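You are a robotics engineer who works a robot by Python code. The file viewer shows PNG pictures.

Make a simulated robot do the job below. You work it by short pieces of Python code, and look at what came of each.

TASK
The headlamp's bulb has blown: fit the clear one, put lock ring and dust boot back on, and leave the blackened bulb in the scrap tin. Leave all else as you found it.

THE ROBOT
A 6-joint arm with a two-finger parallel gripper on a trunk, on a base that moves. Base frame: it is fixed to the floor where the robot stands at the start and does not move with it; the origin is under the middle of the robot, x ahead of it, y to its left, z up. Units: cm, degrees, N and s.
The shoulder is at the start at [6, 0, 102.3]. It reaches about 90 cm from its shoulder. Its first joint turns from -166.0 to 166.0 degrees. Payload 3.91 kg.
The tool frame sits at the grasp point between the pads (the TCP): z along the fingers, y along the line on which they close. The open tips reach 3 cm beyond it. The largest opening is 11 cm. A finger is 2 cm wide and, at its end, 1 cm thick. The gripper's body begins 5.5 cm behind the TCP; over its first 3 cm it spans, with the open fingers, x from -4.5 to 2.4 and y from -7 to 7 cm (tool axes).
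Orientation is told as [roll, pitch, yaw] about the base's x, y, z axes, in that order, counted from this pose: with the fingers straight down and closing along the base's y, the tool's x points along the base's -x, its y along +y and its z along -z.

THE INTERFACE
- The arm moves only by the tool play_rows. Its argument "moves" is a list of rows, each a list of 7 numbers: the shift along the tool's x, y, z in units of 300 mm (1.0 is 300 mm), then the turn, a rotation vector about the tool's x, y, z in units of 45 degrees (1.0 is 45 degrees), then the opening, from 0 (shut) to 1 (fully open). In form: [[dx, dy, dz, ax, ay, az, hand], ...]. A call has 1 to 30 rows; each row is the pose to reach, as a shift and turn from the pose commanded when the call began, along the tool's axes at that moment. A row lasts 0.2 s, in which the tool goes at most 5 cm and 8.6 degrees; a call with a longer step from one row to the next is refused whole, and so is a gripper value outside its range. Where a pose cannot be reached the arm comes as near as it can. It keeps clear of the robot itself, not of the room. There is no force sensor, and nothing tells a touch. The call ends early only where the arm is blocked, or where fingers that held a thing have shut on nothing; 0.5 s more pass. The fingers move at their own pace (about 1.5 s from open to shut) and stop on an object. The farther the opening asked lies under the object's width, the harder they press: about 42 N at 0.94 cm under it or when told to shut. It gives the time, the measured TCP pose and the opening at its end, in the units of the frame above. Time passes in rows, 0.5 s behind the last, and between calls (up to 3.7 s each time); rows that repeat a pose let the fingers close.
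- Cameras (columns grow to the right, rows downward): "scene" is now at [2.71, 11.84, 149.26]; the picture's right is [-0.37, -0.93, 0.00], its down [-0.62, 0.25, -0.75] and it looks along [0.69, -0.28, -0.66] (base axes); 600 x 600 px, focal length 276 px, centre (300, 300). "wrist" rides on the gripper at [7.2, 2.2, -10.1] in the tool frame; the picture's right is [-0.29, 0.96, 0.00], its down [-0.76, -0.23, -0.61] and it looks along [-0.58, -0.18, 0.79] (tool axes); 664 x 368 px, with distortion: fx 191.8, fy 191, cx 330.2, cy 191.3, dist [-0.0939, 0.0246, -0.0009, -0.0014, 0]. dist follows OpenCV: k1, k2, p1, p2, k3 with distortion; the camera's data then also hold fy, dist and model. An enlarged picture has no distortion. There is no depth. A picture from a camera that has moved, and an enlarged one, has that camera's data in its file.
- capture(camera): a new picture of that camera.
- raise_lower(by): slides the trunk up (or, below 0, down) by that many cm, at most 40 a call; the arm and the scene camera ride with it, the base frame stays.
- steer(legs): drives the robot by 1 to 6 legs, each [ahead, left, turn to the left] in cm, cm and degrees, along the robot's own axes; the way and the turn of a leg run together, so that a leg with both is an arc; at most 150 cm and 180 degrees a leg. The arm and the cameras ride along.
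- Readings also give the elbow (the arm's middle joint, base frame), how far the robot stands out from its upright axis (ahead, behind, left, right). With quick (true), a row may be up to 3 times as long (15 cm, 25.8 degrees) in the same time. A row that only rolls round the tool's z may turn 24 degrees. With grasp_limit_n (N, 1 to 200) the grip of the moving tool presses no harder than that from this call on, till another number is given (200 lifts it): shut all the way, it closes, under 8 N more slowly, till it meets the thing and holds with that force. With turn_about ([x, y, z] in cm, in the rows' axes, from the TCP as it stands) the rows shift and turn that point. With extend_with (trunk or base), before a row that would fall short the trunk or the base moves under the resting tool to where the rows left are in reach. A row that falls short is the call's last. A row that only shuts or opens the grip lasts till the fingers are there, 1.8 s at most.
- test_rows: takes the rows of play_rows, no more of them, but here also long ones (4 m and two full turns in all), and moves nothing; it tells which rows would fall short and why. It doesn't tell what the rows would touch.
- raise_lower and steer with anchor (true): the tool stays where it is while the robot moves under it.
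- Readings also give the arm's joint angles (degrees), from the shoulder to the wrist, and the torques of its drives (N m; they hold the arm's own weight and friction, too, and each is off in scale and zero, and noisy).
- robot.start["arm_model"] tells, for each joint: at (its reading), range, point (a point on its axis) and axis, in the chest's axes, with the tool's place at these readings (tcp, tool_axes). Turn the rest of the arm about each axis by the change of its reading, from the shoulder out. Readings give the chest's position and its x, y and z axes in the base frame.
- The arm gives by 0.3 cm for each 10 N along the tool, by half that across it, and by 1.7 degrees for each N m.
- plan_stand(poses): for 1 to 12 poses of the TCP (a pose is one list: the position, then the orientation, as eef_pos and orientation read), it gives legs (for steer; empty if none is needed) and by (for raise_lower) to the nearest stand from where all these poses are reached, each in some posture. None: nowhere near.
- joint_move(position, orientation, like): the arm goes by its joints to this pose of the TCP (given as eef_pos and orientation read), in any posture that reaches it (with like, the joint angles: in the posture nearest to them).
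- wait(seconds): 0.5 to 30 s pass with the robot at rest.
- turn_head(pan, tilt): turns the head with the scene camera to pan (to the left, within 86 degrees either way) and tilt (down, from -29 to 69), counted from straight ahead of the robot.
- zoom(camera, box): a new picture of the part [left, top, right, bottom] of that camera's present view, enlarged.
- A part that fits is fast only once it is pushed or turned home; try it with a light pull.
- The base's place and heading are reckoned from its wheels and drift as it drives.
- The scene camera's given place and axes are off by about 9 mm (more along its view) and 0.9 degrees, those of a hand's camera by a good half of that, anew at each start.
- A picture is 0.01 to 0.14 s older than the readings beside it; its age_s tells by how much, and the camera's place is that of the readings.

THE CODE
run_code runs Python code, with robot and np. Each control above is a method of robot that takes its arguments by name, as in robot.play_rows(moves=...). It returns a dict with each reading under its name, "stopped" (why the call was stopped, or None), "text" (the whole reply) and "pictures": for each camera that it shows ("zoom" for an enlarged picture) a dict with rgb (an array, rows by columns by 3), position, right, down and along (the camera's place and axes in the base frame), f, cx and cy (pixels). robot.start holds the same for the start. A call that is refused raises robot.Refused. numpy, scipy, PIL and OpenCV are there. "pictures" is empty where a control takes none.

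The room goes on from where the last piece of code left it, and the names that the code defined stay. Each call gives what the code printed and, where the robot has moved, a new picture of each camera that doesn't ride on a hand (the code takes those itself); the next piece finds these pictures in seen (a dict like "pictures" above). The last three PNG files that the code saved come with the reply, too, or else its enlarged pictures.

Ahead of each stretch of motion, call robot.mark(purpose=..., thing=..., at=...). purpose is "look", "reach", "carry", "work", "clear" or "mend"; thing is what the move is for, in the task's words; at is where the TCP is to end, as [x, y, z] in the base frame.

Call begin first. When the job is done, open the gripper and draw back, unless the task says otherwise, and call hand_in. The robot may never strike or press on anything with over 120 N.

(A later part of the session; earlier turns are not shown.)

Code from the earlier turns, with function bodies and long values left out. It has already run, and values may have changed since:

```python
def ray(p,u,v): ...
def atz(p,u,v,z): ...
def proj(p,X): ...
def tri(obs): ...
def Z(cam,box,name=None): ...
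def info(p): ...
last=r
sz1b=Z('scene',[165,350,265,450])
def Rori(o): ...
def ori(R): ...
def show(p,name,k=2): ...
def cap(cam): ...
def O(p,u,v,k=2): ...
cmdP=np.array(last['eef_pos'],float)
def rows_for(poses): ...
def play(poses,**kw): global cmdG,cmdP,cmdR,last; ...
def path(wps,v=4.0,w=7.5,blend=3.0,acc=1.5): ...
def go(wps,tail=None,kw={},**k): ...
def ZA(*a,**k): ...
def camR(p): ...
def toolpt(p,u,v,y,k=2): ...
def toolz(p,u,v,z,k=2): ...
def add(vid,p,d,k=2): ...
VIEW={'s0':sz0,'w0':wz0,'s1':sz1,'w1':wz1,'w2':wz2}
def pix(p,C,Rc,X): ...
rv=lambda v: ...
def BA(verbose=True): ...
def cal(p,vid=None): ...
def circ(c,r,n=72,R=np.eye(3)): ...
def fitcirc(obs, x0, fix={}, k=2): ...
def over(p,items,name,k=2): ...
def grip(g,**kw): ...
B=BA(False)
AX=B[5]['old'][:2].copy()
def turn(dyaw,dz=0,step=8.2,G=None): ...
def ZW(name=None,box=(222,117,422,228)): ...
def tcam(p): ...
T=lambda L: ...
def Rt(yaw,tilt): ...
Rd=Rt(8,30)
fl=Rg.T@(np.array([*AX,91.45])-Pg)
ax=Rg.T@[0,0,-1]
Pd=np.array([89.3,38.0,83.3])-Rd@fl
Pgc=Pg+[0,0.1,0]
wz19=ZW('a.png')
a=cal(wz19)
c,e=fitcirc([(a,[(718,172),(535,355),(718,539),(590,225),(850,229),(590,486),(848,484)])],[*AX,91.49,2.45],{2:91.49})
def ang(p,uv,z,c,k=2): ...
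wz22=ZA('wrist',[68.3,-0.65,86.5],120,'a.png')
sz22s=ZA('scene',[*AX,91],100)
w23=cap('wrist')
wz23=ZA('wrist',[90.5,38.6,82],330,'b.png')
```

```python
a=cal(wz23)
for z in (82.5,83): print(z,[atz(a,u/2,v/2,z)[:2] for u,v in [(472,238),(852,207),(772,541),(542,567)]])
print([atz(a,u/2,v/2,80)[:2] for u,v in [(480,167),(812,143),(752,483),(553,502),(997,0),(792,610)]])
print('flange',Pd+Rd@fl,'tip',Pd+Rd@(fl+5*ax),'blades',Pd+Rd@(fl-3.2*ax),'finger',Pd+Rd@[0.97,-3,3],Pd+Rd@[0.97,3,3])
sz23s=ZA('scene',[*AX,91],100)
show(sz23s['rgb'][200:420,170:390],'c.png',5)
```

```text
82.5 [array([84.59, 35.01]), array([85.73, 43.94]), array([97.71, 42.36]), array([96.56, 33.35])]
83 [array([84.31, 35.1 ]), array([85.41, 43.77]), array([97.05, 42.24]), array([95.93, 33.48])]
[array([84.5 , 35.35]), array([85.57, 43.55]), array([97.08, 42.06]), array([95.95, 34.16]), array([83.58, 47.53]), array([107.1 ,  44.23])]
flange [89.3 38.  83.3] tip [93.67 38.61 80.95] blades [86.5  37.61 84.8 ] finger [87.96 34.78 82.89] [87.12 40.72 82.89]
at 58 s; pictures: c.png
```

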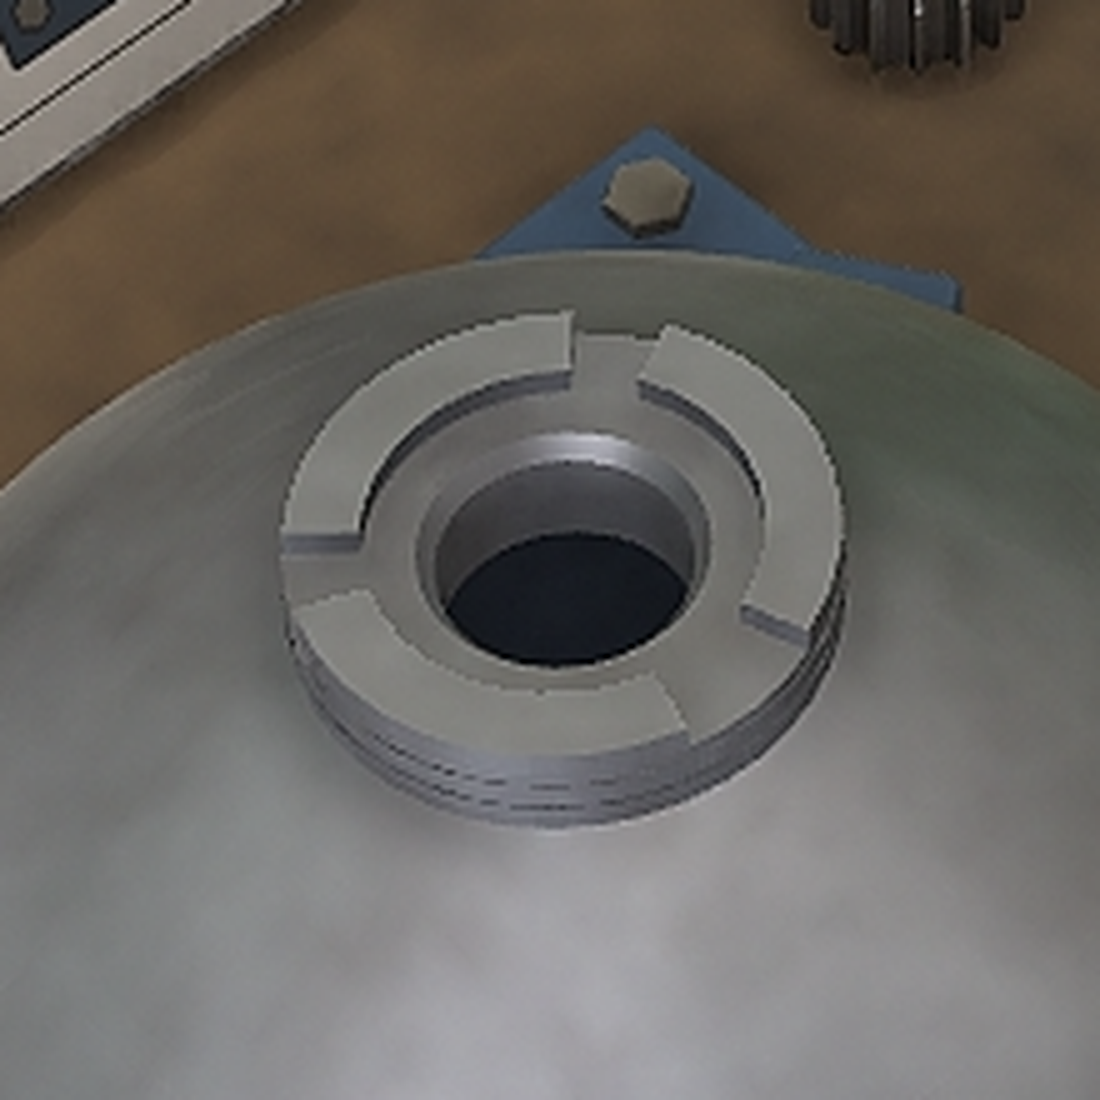

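```python
Pd2=Pd+[0.5,0.6,-0.22]
robot.mark(purpose='carry',thing='blackened bulb',at=Pd2.tolist())
go([(Pd2,None,None)],v=2,acc=0.45)
wz24=ZA('wrist',[90.5,38.6,82],330,'a.png')
robot.mark(purpose='clear',thing='blackened bulb',at=(Pd2+[-3,-1,12]).tolist())
grip(4.2)
wz25=ZA('wrist',[90.5,38.6,82],330,'b.png')
```

```text
t 59.6 n 9 stopped None | cmd [87.39 38.26 85.75] [ -0. -30.   8.] | meas [87.59, 37.92, 85.8] [-0.1, -29.9, 7.9] d [ 0.2  -0.34  0.05] grip 2.07
   q [-65.9, 59.9, 0.0, 60.1, -21.8, 34.3, 40.1] tau [1.01, -16.69, -0.53, -4.71, -0.25, -0.29, -0.04] trunk [-46.3, 12.7]
t 60.4 n 1 stopped None | cmd [87.39 38.26 85.75] [ -0. -30.   8.] | meas [87.66, 38.17, 85.61] [-0.1, -29.9, 7.9] d [ 0.27 -0.09 -0.14] grip 4.26
   q [-65.9, 60.0, 0.0, 60.2, -22.0, 34.1, 40.3] tau [0.73, -17.1, -0.46, -5.57, -0.18, -0.27, -0.08] trunk [-46.3, 12.7]
at 60 s; pictures: scene, a.png, b.png
```

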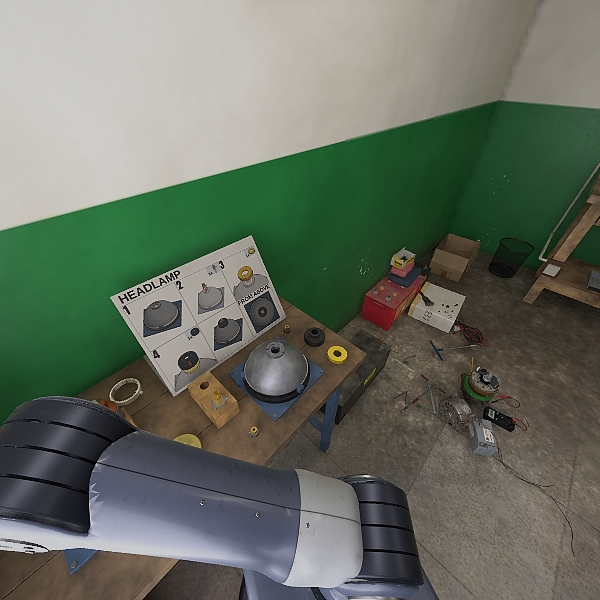

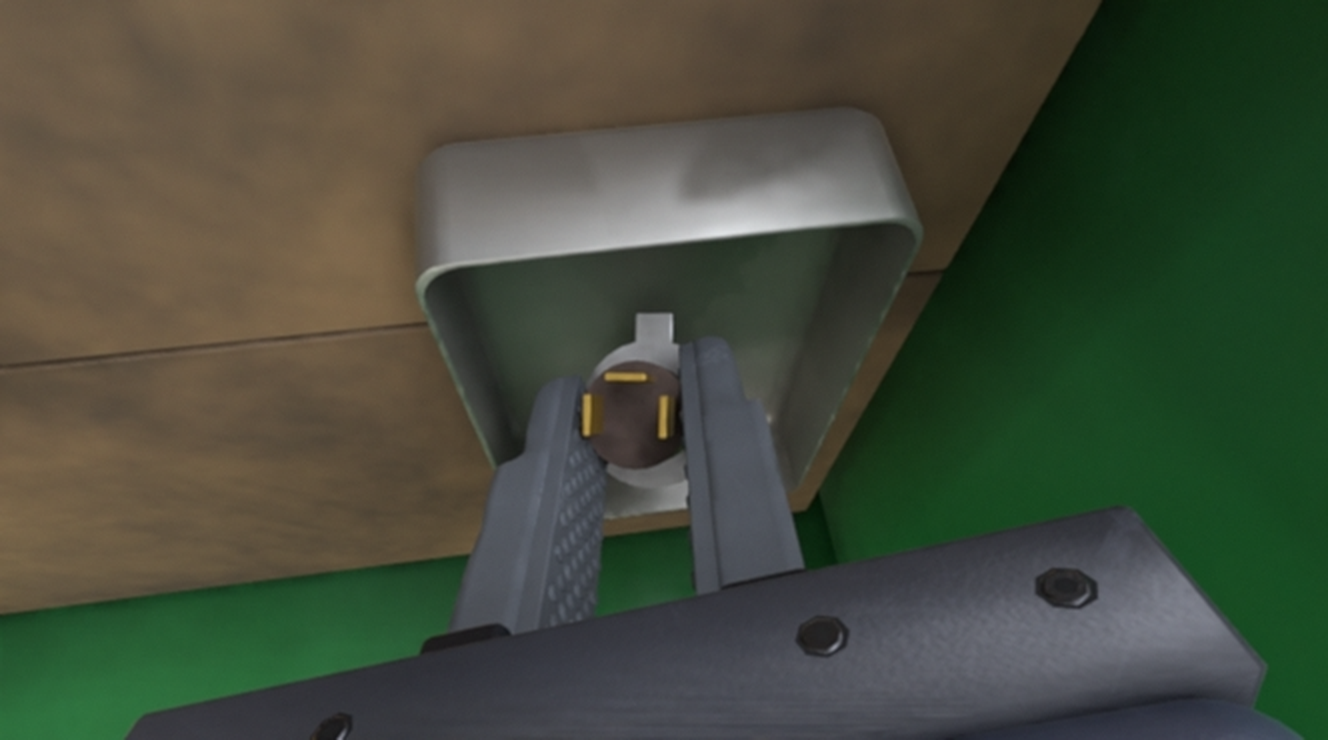

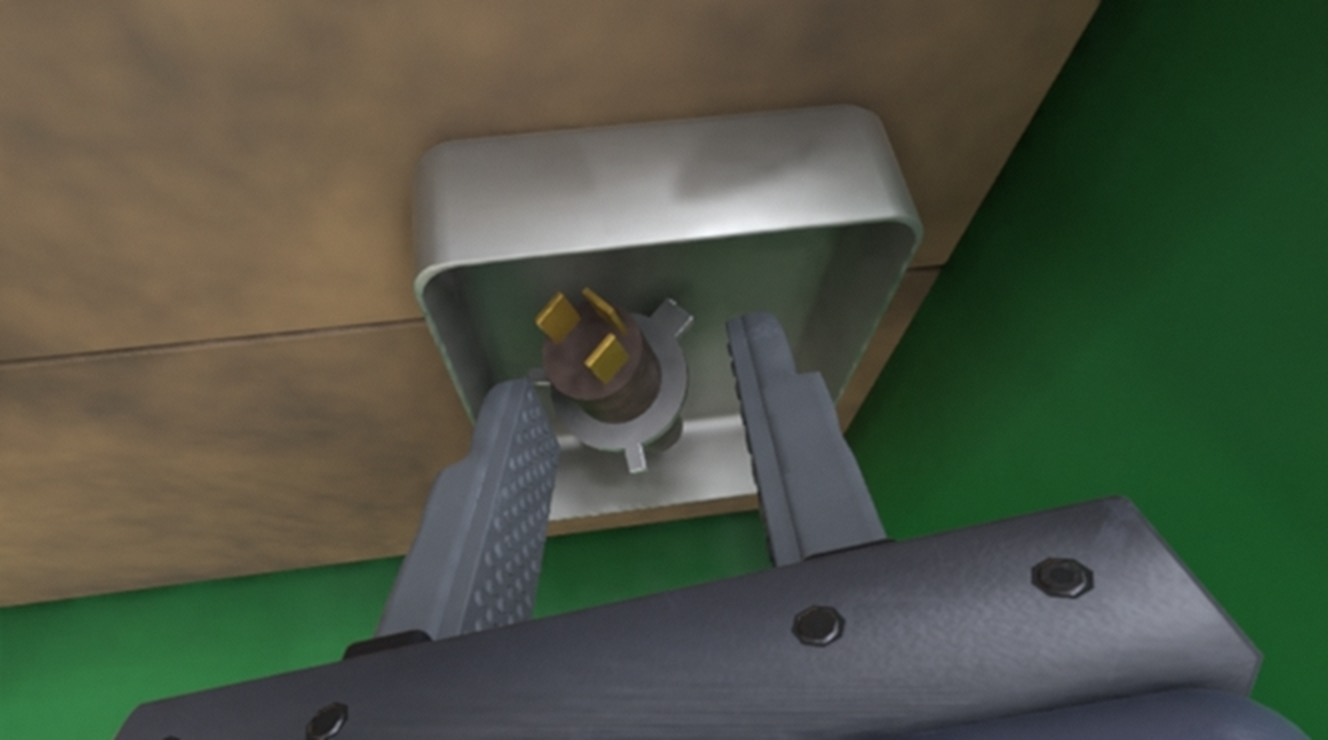

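```python
a=cal(wz22)
print('check',atz(a,425/2,135/2,85.28),B[5]['blkFRt'],atz(a,955/2,80/2,80),B[5]['blkFLb'])
c,e=fitcirc([(a,[(690,254),(824,400),(610,282),(760,278),(790,484),(720,515),(574,390)])],[68.3,-0.65,85.63,1.7],{2:85.63});print(c,e)
tb=[ang(a,uv,85.63,c) for uv in [(538,298),(527,359),(820,271),(837,295),(774,546),(751,554)]];print(tb)
NB=np.array([68.3,-0.65])
robot.mark(purpose='reach',thing='clear bulb',at=[*NB,88.95])
go([(Pd2+[-1.0,-0.2,6],None,None),(Pd2+[-4,-2,13],Rt(8,26),None),([73,20,102],Rt(28,10),None),([*NB,99],Rt(47,0),None),([NB[0],NB[1]+0.1,92.8],Rt(47,0),4.0)],blend=4,acc=1.0)
wz26=ZW()
a=cal(wz26);print(a['Pt']-cmdP)
over(a,[circ([*NB,87.78],1.11),circ([*NB,85.63],1.71)],'a.png')
sz26=ZA('scene',[*NB,88],100,'b.png')
sz26t=Z('scene',[0,440,100,540],'c.png')
```

```text
check [64.94 -3.39 85.28] [64.86 -3.38 85.28] [65.81  2.95 80.  ] [65.78  2.95 79.99]
[68.42 -0.66 85.63  1.7 ] 0.009
[(2.3, 231.4), (2.31, 251.8), (2.32, 121.1), (2.31, 112.3), (2.28, 12.0), (2.29, 2.9)]
t 64.9 n 20 stopped None | cmd [68.3  -0.55 92.8 ] [ 0.  0. 47.] | meas [68.38, -0.64, 92.72] [0.3, -0.2, 46.8] d [ 0.08 -0.09 -0.08] grip 3.92
   q [-24.3, 28.4, 0.0, 98.3, 0.3, 53.3, -56.0] tau [0.74, -10.61, -0.49, -4.34, -0.09, 0.02, -0.05] trunk [-46.3, 12.7]
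[ 0.11 -0.06 -0.05]
at 65 s; pictures: scene, a.png, b.png, c.png
```

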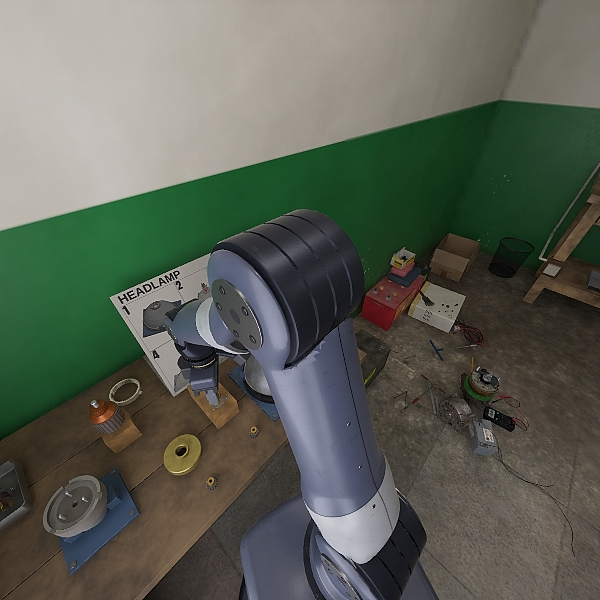

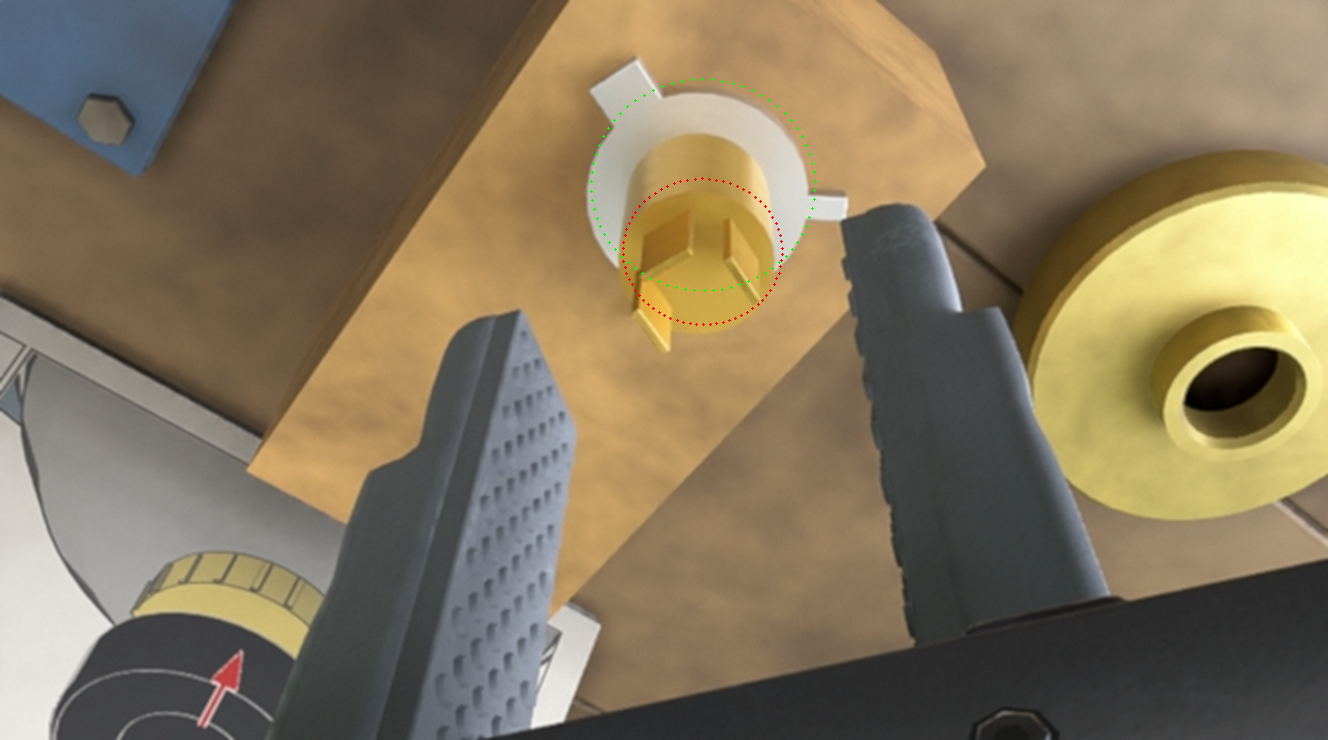

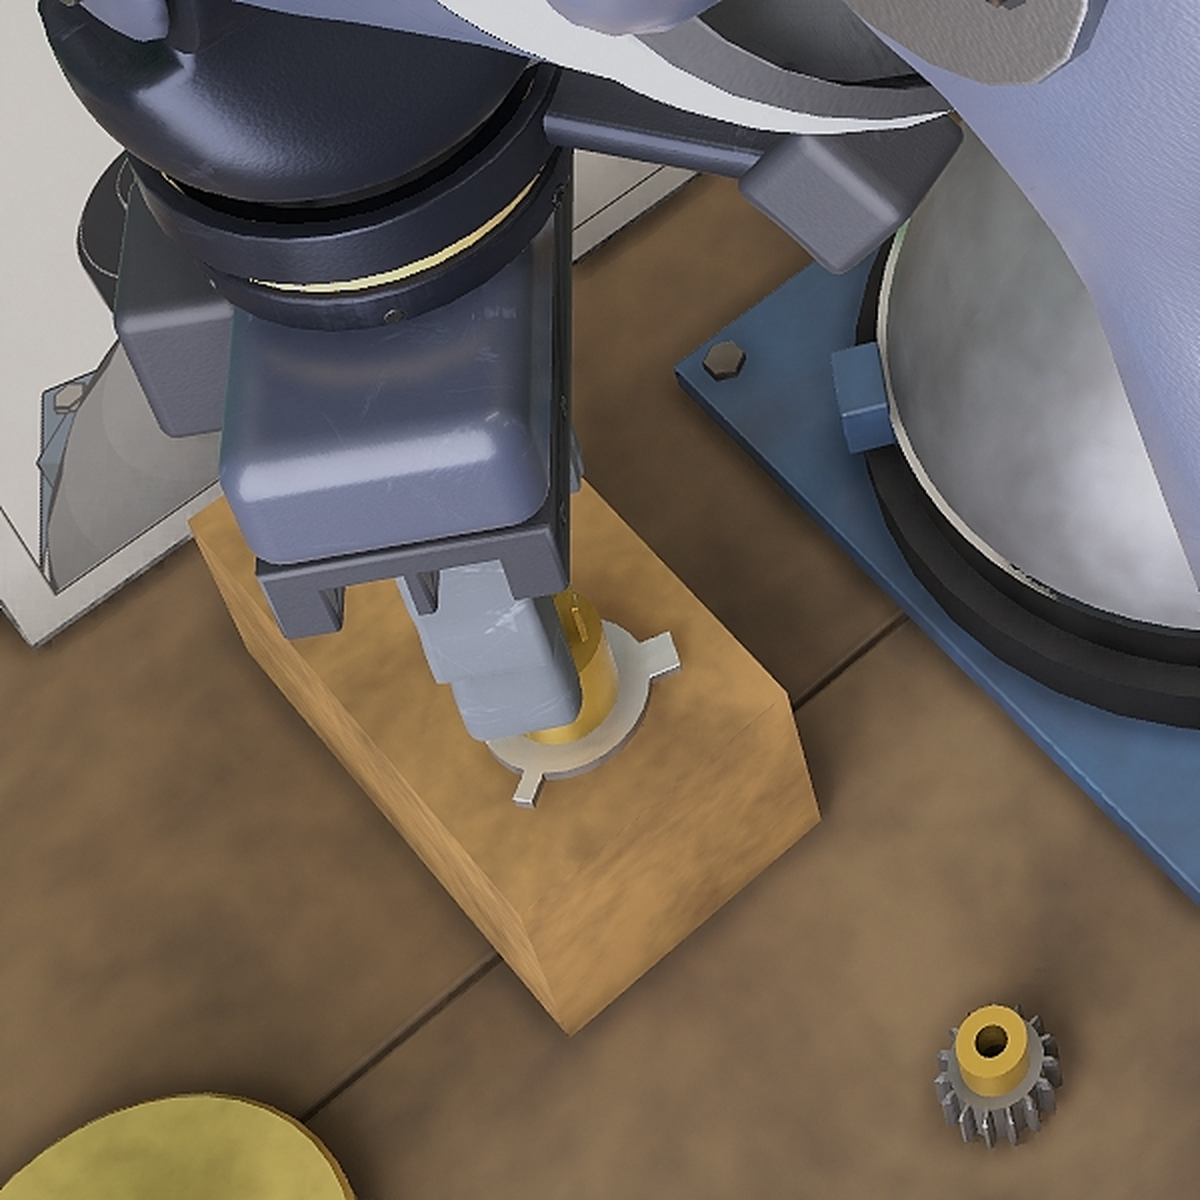

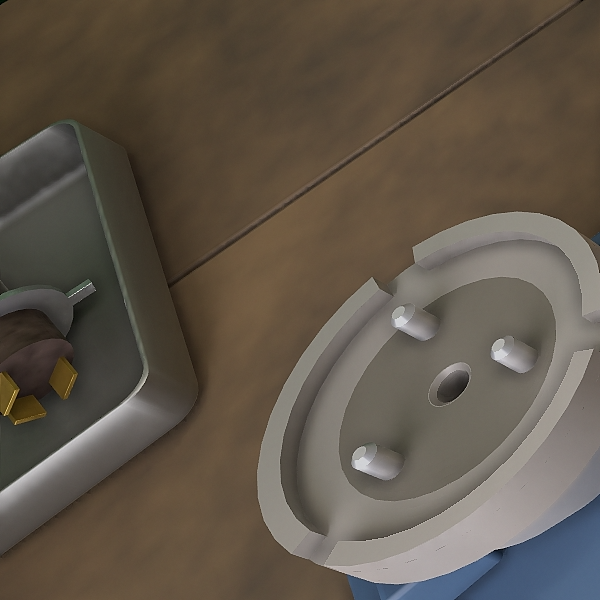

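```python
wz26w=ZA('wrist',[66,-4,83],420,'a.png')
VIEW['w22']=wz22;VIEW['w26']=wz26
add('w22',wz22,{'blkFRt':(424,134),'blkFLb':(956,80),'blkFRb':(529,85),'tabA':(538,298),'tabB':(527,359),'tabC':(820,271),'tabD':(837,295)})
add('w26',wz26,{'boltBL':(104,120),'plBL':(139,177),'tabA':(639,59),'tabB':(590,92),'tabC':(847,197),'blkFLb':(934,50)})
add('s1',sz1b,{'tabC':(601,718),'tabD':(582,715)})
B=BA()
a=cal(wz26,'w26');a2=cal(wz22,'w22');print(B[7]['w26'][0]-cmdP,ori(B[7]['w26'][1]))
c,e=fitcirc([(a2,[(690,254),(824,400),(610,282),(760,278),(790,484),(720,515),(574,390)]),(a,[(700,93),(586,195),(770,117),(795,250),(605,252),(598,148)])],[68.3,-0.65,85.63,1.7]);print(c,e)
print([ang(a2,uv,c[2],c) for uv in [(538,298),(527,359),(820,271),(837,295),(774,546),(751,554)]])
over(a,[circ([*c[:2],c[2]+2.1],1.11),circ(c[:3],1.70)],'b.png')
```

```text
cost 33.8446846219125 182 wm [ 0.27  0.18 -0.53 -0.15  0.14  0.16] [0.04 0.03 0.04 0.08 0.08 0.08] sm [ 0.04 -0.34  0.59  0.19  0.46 -0.63] od [ 0.19 -0.14 -0.06] a [0.97 0.08]
blkFLb [65.81  2.98 79.99] [0.05 0.04 0.08]
blkFRb [64.91 -3.35 80.01] [0.04 0.04 0.08]
blkFRt [64.9  -3.36 85.29] [0.04 0.04 0.07]
boltBL [74.3  -9.99 81.05] [0.04 0.04 0.07]
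boltBR [ 71.65 -27.96  81.05] [0.05 0.04 0.07]
boltFL [56.31 -7.35 81.05] [0.04 0.04 0.07]
boltFR [ 53.7  -25.35  81.05] [0.04 0.04 0.07]
gear2 [57.9  -1.35 82.19] [0.05 0.04 0.1 ]
gear3 [ 71.56 -32.57  82.21] [0.12 0.14 0.19]
groove [ 61.84 -41.77  80.  ] [0.08 0.11 0.08]
hole2 [74.55 -1.51 85.35] [0.05 0.04 0.08]
newtop [68.35 -0.61 87.84] [0.07 0.04 0.11]
old [ 63.99 -17.66  93.56] [0.03 0.03 0.05]
plBL [75.27 -9.26 80.7 ] [0.06 0.04 0.09]
plBR [ 72.44 -28.94  80.67] [0.08 0.05 0.1 ]
plFR [ 52.75 -26.03  80.82] [0.05 0.06 0.11]
tabA [66.97 -2.45 85.6 ] [0.04 0.04 0.07]
tabB [67.71 -2.84 85.62] [0.04 0.04 0.07]
tabC [67.23  1.33 85.6 ] [0.04 0.04 0.08]
tabD [67.53  1.51 85.71] [0.05 0.05 0.13]
big []
fing [ 0.23 -0.16  0.21  1.05 -0.64  0.88 -0.54  0.03 -0.5  -0.35  0.08 -0.77
 -0.21  0.18  0.23  0.87  0.03 -0.55 -0.64  0.18 -0.31  0.25  0.26 -0.53
  0.43 -0.04 -0.48 -0.3 ]
[[ 0.   -0.01 -0.   -0.04 -0.01  0.  ]
 [ 0.    0.01 -0.01  0.02  0.02 -0.02]
 [ 0.01  0.01  0.    0.02 -0.   -0.  ]
 [ 0.02 -0.03  0.01  0.01  0.01  0.01]
 [ 0.06  0.03  0.04  0.02  0.   -0.06]
 [-0.01 -0.02 -0.01 -0.13 -0.    0.01]
 [ 0.02  0.07 -0.    0.05 -0.02  0.05]
 [ 0.   -0.01  0.   -0.   -0.   -0.  ]
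 [-0.04 -0.03  0.01 -0.   -0.02  0.03]
 [ 0.   -0.   -0.02  0.04 -0.02 -0.01]
 [-0.06 -0.01 -0.01  0.03  0.02 -0.06]]
[ 0.05 -0.08 -0.06] [ 0.26 -0.12 46.88]
[68.41 -0.64 85.67  1.7 ] 0.015
[(2.3, 231.1), (2.3, 251.5), (2.33, 121.1), (2.32, 112.3), (2.27, 12.1), (2.28, 3.1)]
at 65 s; pictures: a.png, b.png
```

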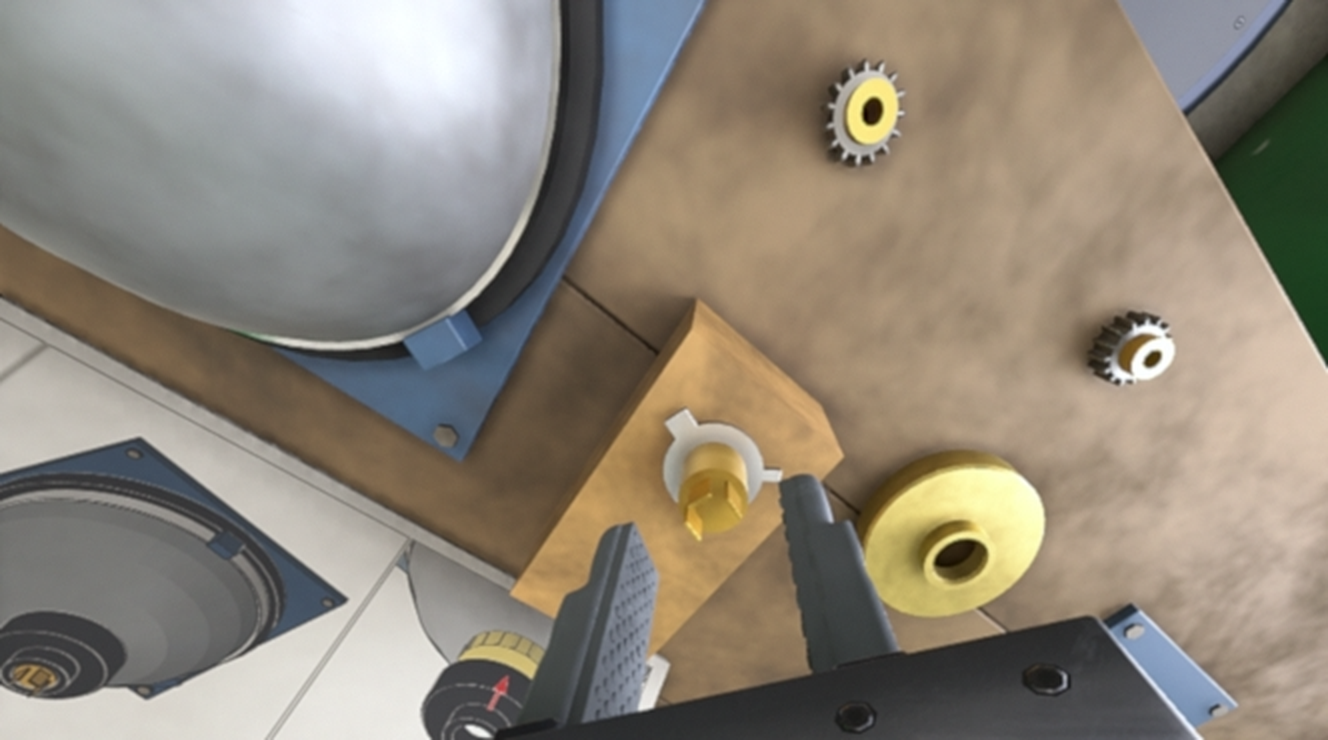

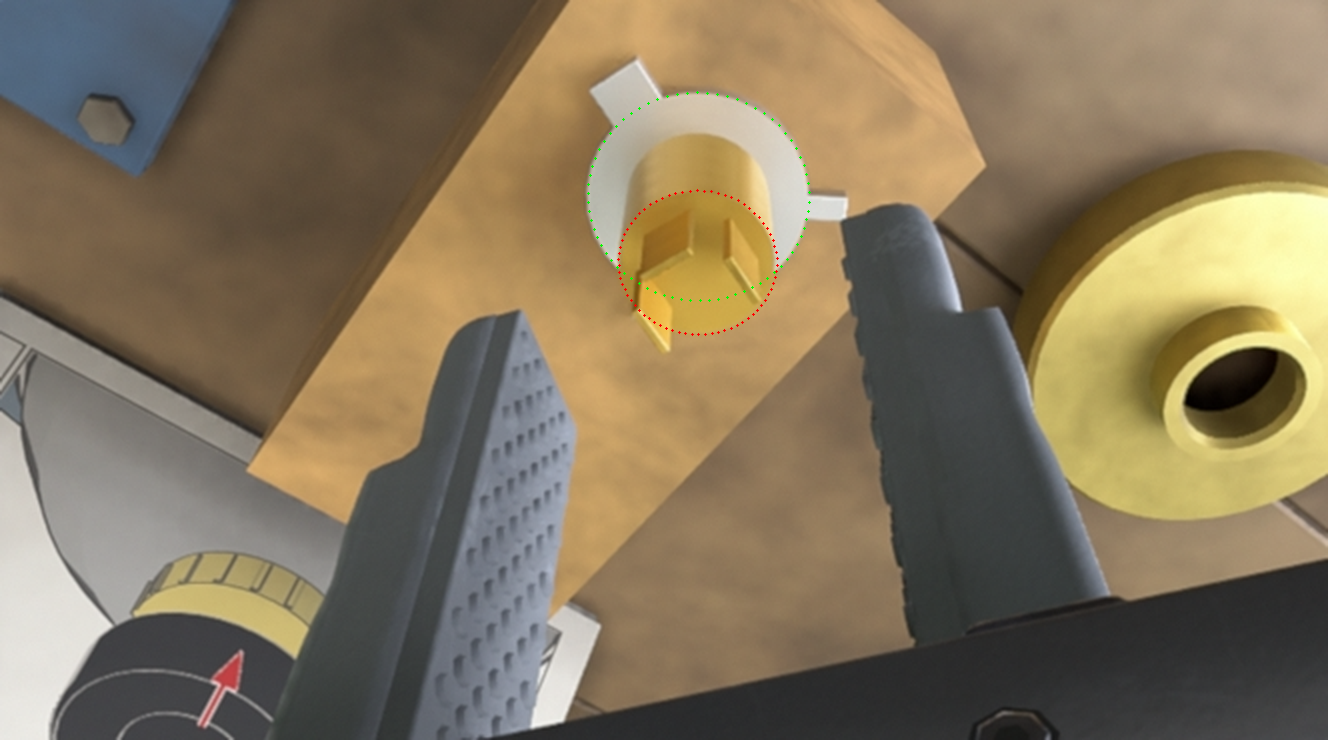

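```python
NB=c[:2].copy();AX=B[5]['old'][:2].copy()
Pn=np.array([68.36,-0.56,89.05])
robot.mark(purpose='reach',thing='clear bulb',at=Pn.tolist())
go([(Pn,None,3.6)],acc=0.7,tail=0.9)
wz27=ZW('a.png')
robot.mark(purpose='carry',thing='clear bulb',at=[*AX,94.8])
go([(Pn+[0,0,7.5],None,None)],v=1.6,acc=0.35)
wz28=ZW('b.png',(222,80,422,191))
sz28=ZA('scene',[*NB,92],100,'c.png')
```

```text
t 66.9 n 6 stopped None | cmd [68.36 -0.56 89.05] [ 0.  0. 47.] | meas [68.35, -0.76, 89.1] [0.2, -0.1, 46.9] d [-0.01 -0.2   0.05] grip 2.03
   q [-24.2, 32.8, 0.0, 99.7, 0.3, 47.7, -56.1] tau [0.82, -10.79, -0.55, -4.19, -0.06, 0.02, -0.07] trunk [-46.3, 12.7]
t 69.8 n 10 stopped None | cmd [68.36 -0.56 96.55] [ 0.  0. 47.] | meas [68.43, -0.69, 96.64] [0.2, -0.1, 46.9] d [ 0.07 -0.13  0.09] grip 2.03
   q [-24.3, 24.6, 0.0, 95.6, 0.2, 59.9, -55.9] tau [0.47, -10.28, -0.42, -4.84, -0.08, -0.01, -0.05] trunk [-46.3, 12.7]
at 70 s; pictures: scene, a.png, b.png, c.png
```

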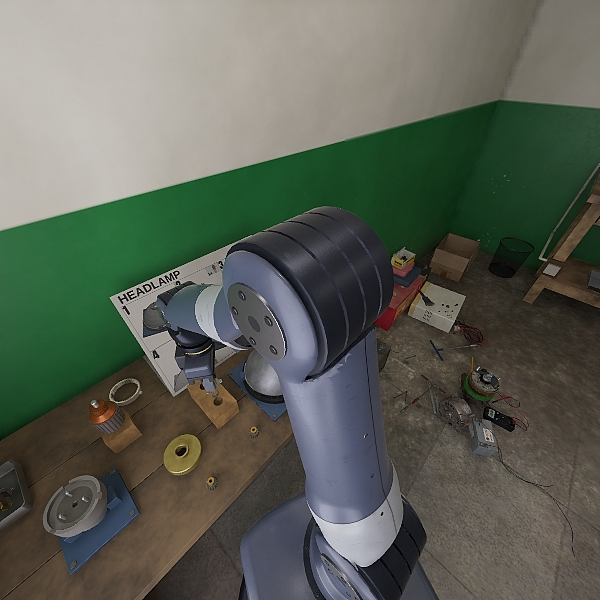

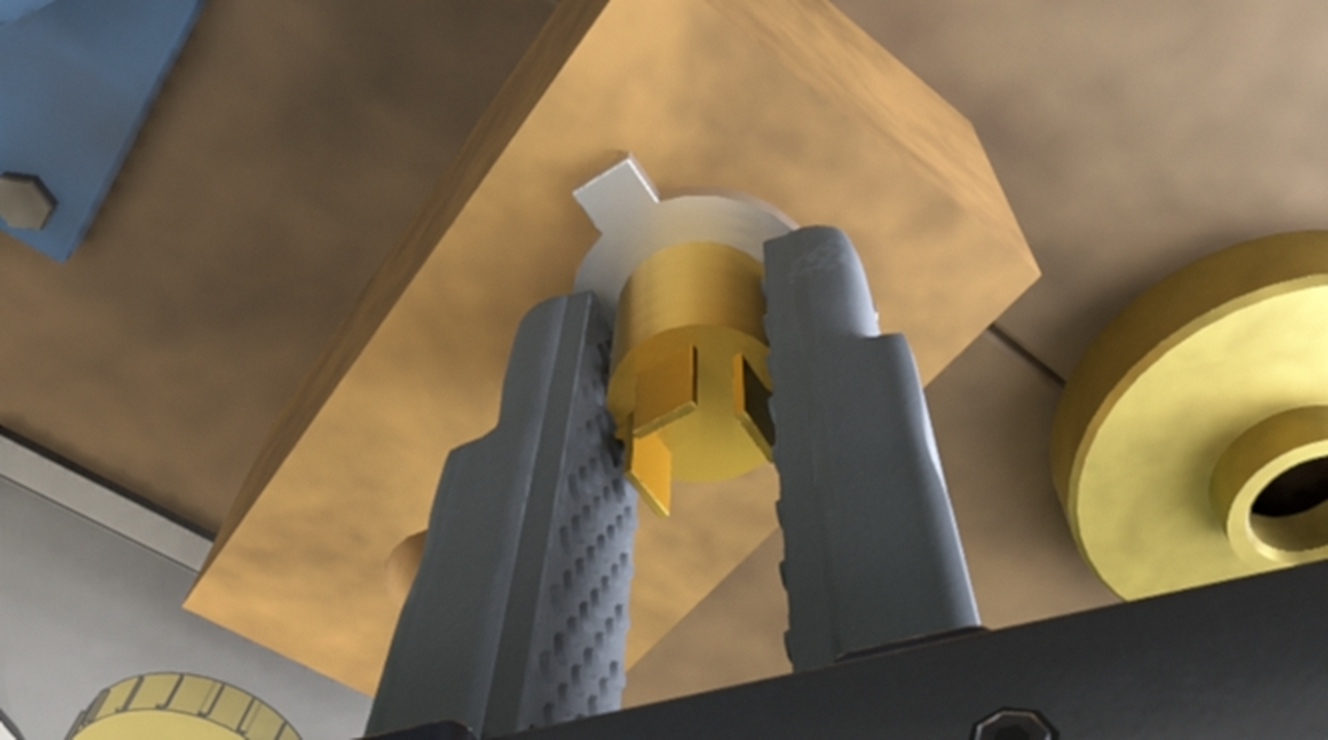

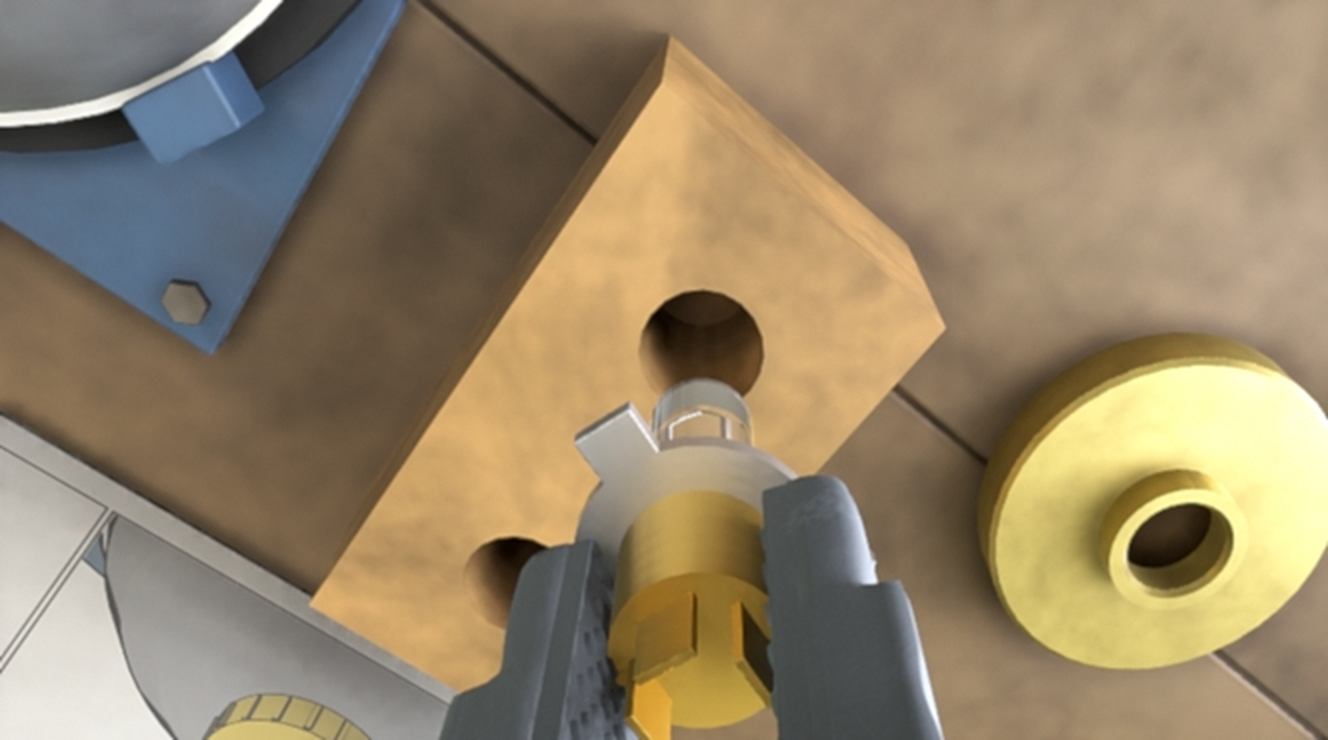

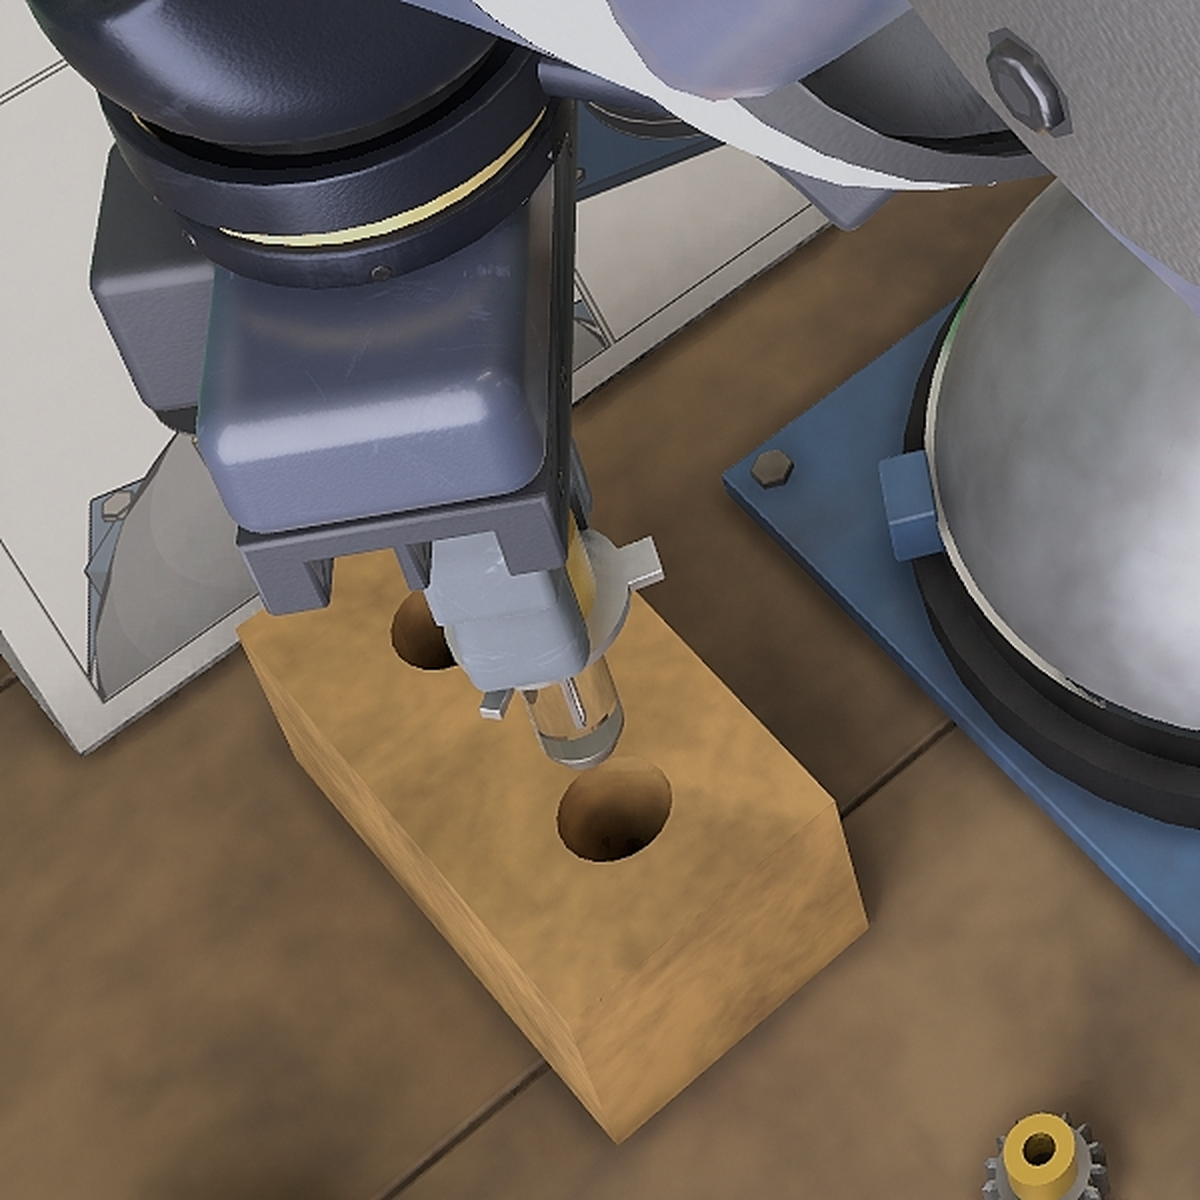

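```python
t=tcam(wz28)
cf,e=fitcirc([(t,[(700,446),(660,450),(780,471),(595,493),(578,530),(740,452)])],[0,0,3.4,1.7],{2:3.4,3:1.7});print('flange',cf,e)
print('cap',fitcirc([(t,[(700,574),(608,650),(700,727),(755,712),(635,598)])],[0,0,1.3,1.1],{2:1.3}))
print([ang(t,uv,3.4,cf) for uv in [(575,443),(630,407)]])
go([([NB[0]-0.3,NB[1]-1.5,103],Rt(30,0),None),([AX[0],AX[1]+0.1,103.2],Rt(-23.3,0),None),([AX[0],AX[1]+0.1,101.2],None,None)],blend=2.5,acc=1.0)
wz29=ZW(None,(222,80,422,191))
a=cal(wz29);print(a['Pt']-cmdP,ori(a['Rt']))
over(a,[circ([*AX,91.5],2.44),circ([*AX,91.5],1.75),a['Pt']+circ([cf[0],cf[1],8.0],0.8)@a['Rt'].T],'a.png')
sz29=ZA('scene',[*AX,93],100,'c.png')
```

```text
flange [-0.02 -0.    3.4   1.7 ] 0.013
cap (array([-0.01,  0.  ,  1.3 ,  1.08]), 0.007)
[(2.32, 335.4), (2.36, 356.0)]
t 72.9 n 14 stopped None | cmd [ 63.99 -17.56 101.2 ] [  0.    0.  -23.3] | meas [63.9, -17.83, 101.26] [-0.2, 0.2, -23.4] d [-0.09 -0.27  0.06] grip 2.03
   q [0.2, 23.6, 0.0, 87.8, -0.3, 68.8, -9.9] tau [0.37, -10.55, -0.39, -5.42, -0.1, -0.02, -0.05] trunk [-46.3, 12.7]
[-0.08 -0.22  0.01] [ -0.16   0.39 -23.43]
at 73 s; pictures: scene, a.png, c.png
```

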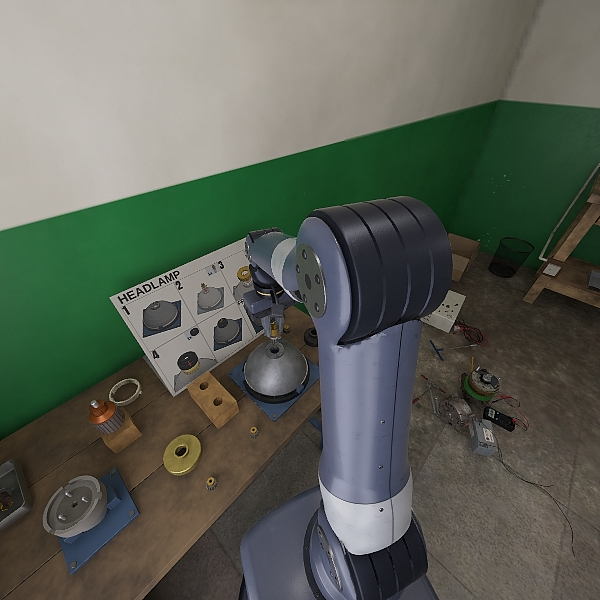

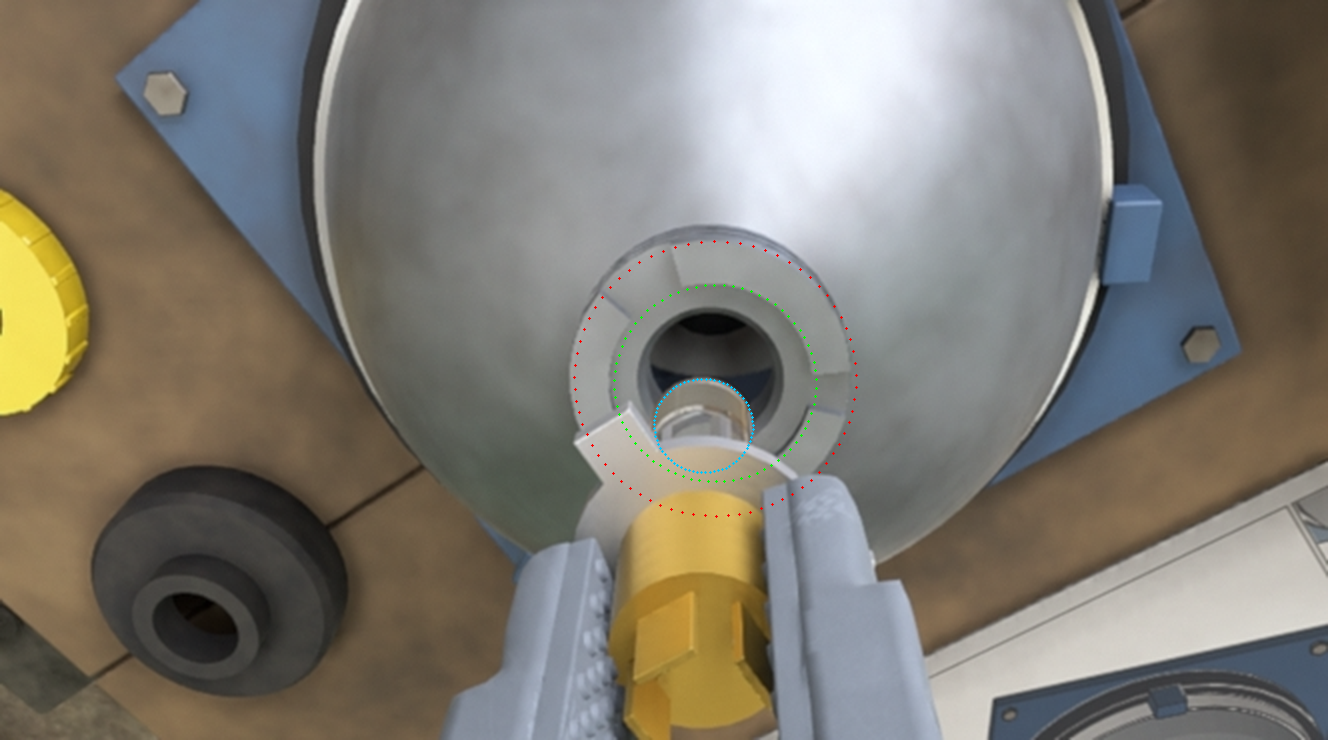

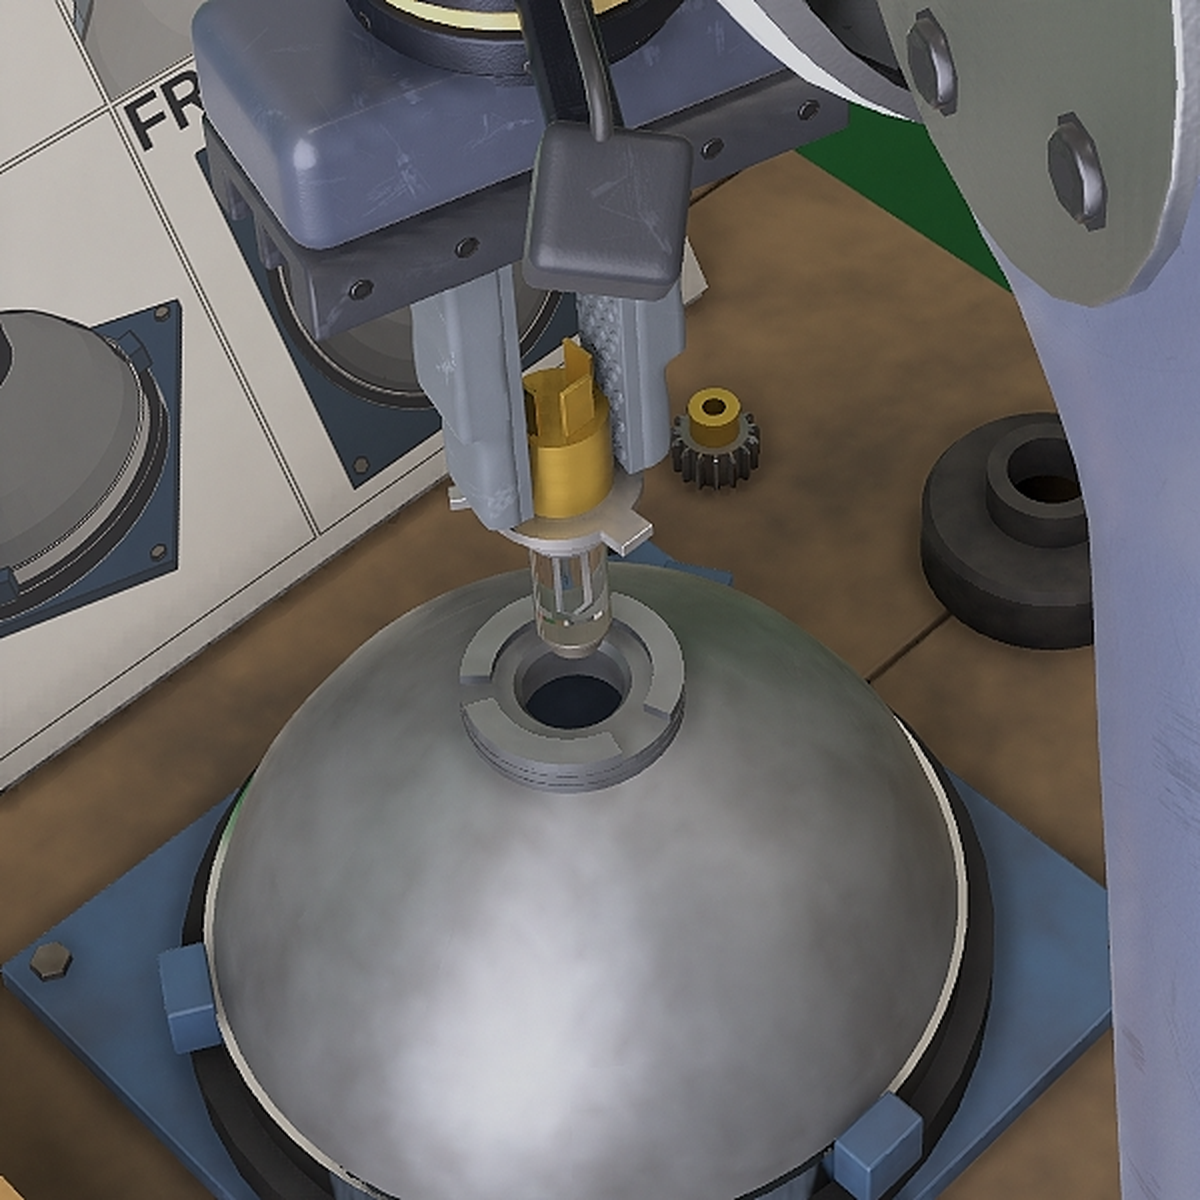

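```python
t=tcam(wz29)
zz=cmdP[2]-91.5
cs,e=fitcirc([(t,[(715,239),(570,378),(855,378),(600,293),(672,249),(820,289),(828,461)])],[0,0,zz,2.44],{2:zz});print(cs,e)
print([ang(t,uv,zz,cs) for uv in [(600,293),(672,249),(850,372),(846,414)]])
a=cal(wz29)
seat=a['Rt']@cs[:3];flg=a['Rt']@cf[:3];d=(seat-flg)[:2];print('shift',d)
d=np.clip(d,-0.2,0.2)
Pi=np.array([cmdP[0]+d[0],cmdP[1]+d[1],96.3])
go([([*Pi[:2],100],None,None),(Pi,None,None)],v=0.9,acc=0.3,blend=0.5)
wz30=ZW('a.png',(240,115,400,204))
sz30=ZA('scene',[*AX,91],100)
show(sz30['rgb'][190:410,170:390],'c.png',5)
```

```text
[-0.1   0.12  9.7   2.47] 0.018
[(2.48, 328.5), (2.43, 1.4), (2.39, 99.5), (2.39, 117.7)]
shift [0.08 0.08]
t 75.0 n 9 stopped None | cmd [ 64.07 -17.47  96.3 ] [  0.    0.  -23.3] | meas [64.26, -17.65, 96.32] [-0.2, 0.1, -23.4] d [ 0.19 -0.18  0.02] grip 2.03
   q [-0.2, 27.6, 0.0, 91.8, -0.3, 60.7, -9.5] tau [0.58, -10.61, -0.52, -4.88, -0.1, -0.01, -0.04] trunk [-46.3, 12.7]
at 75 s; pictures: scene, a.png, c.png
```

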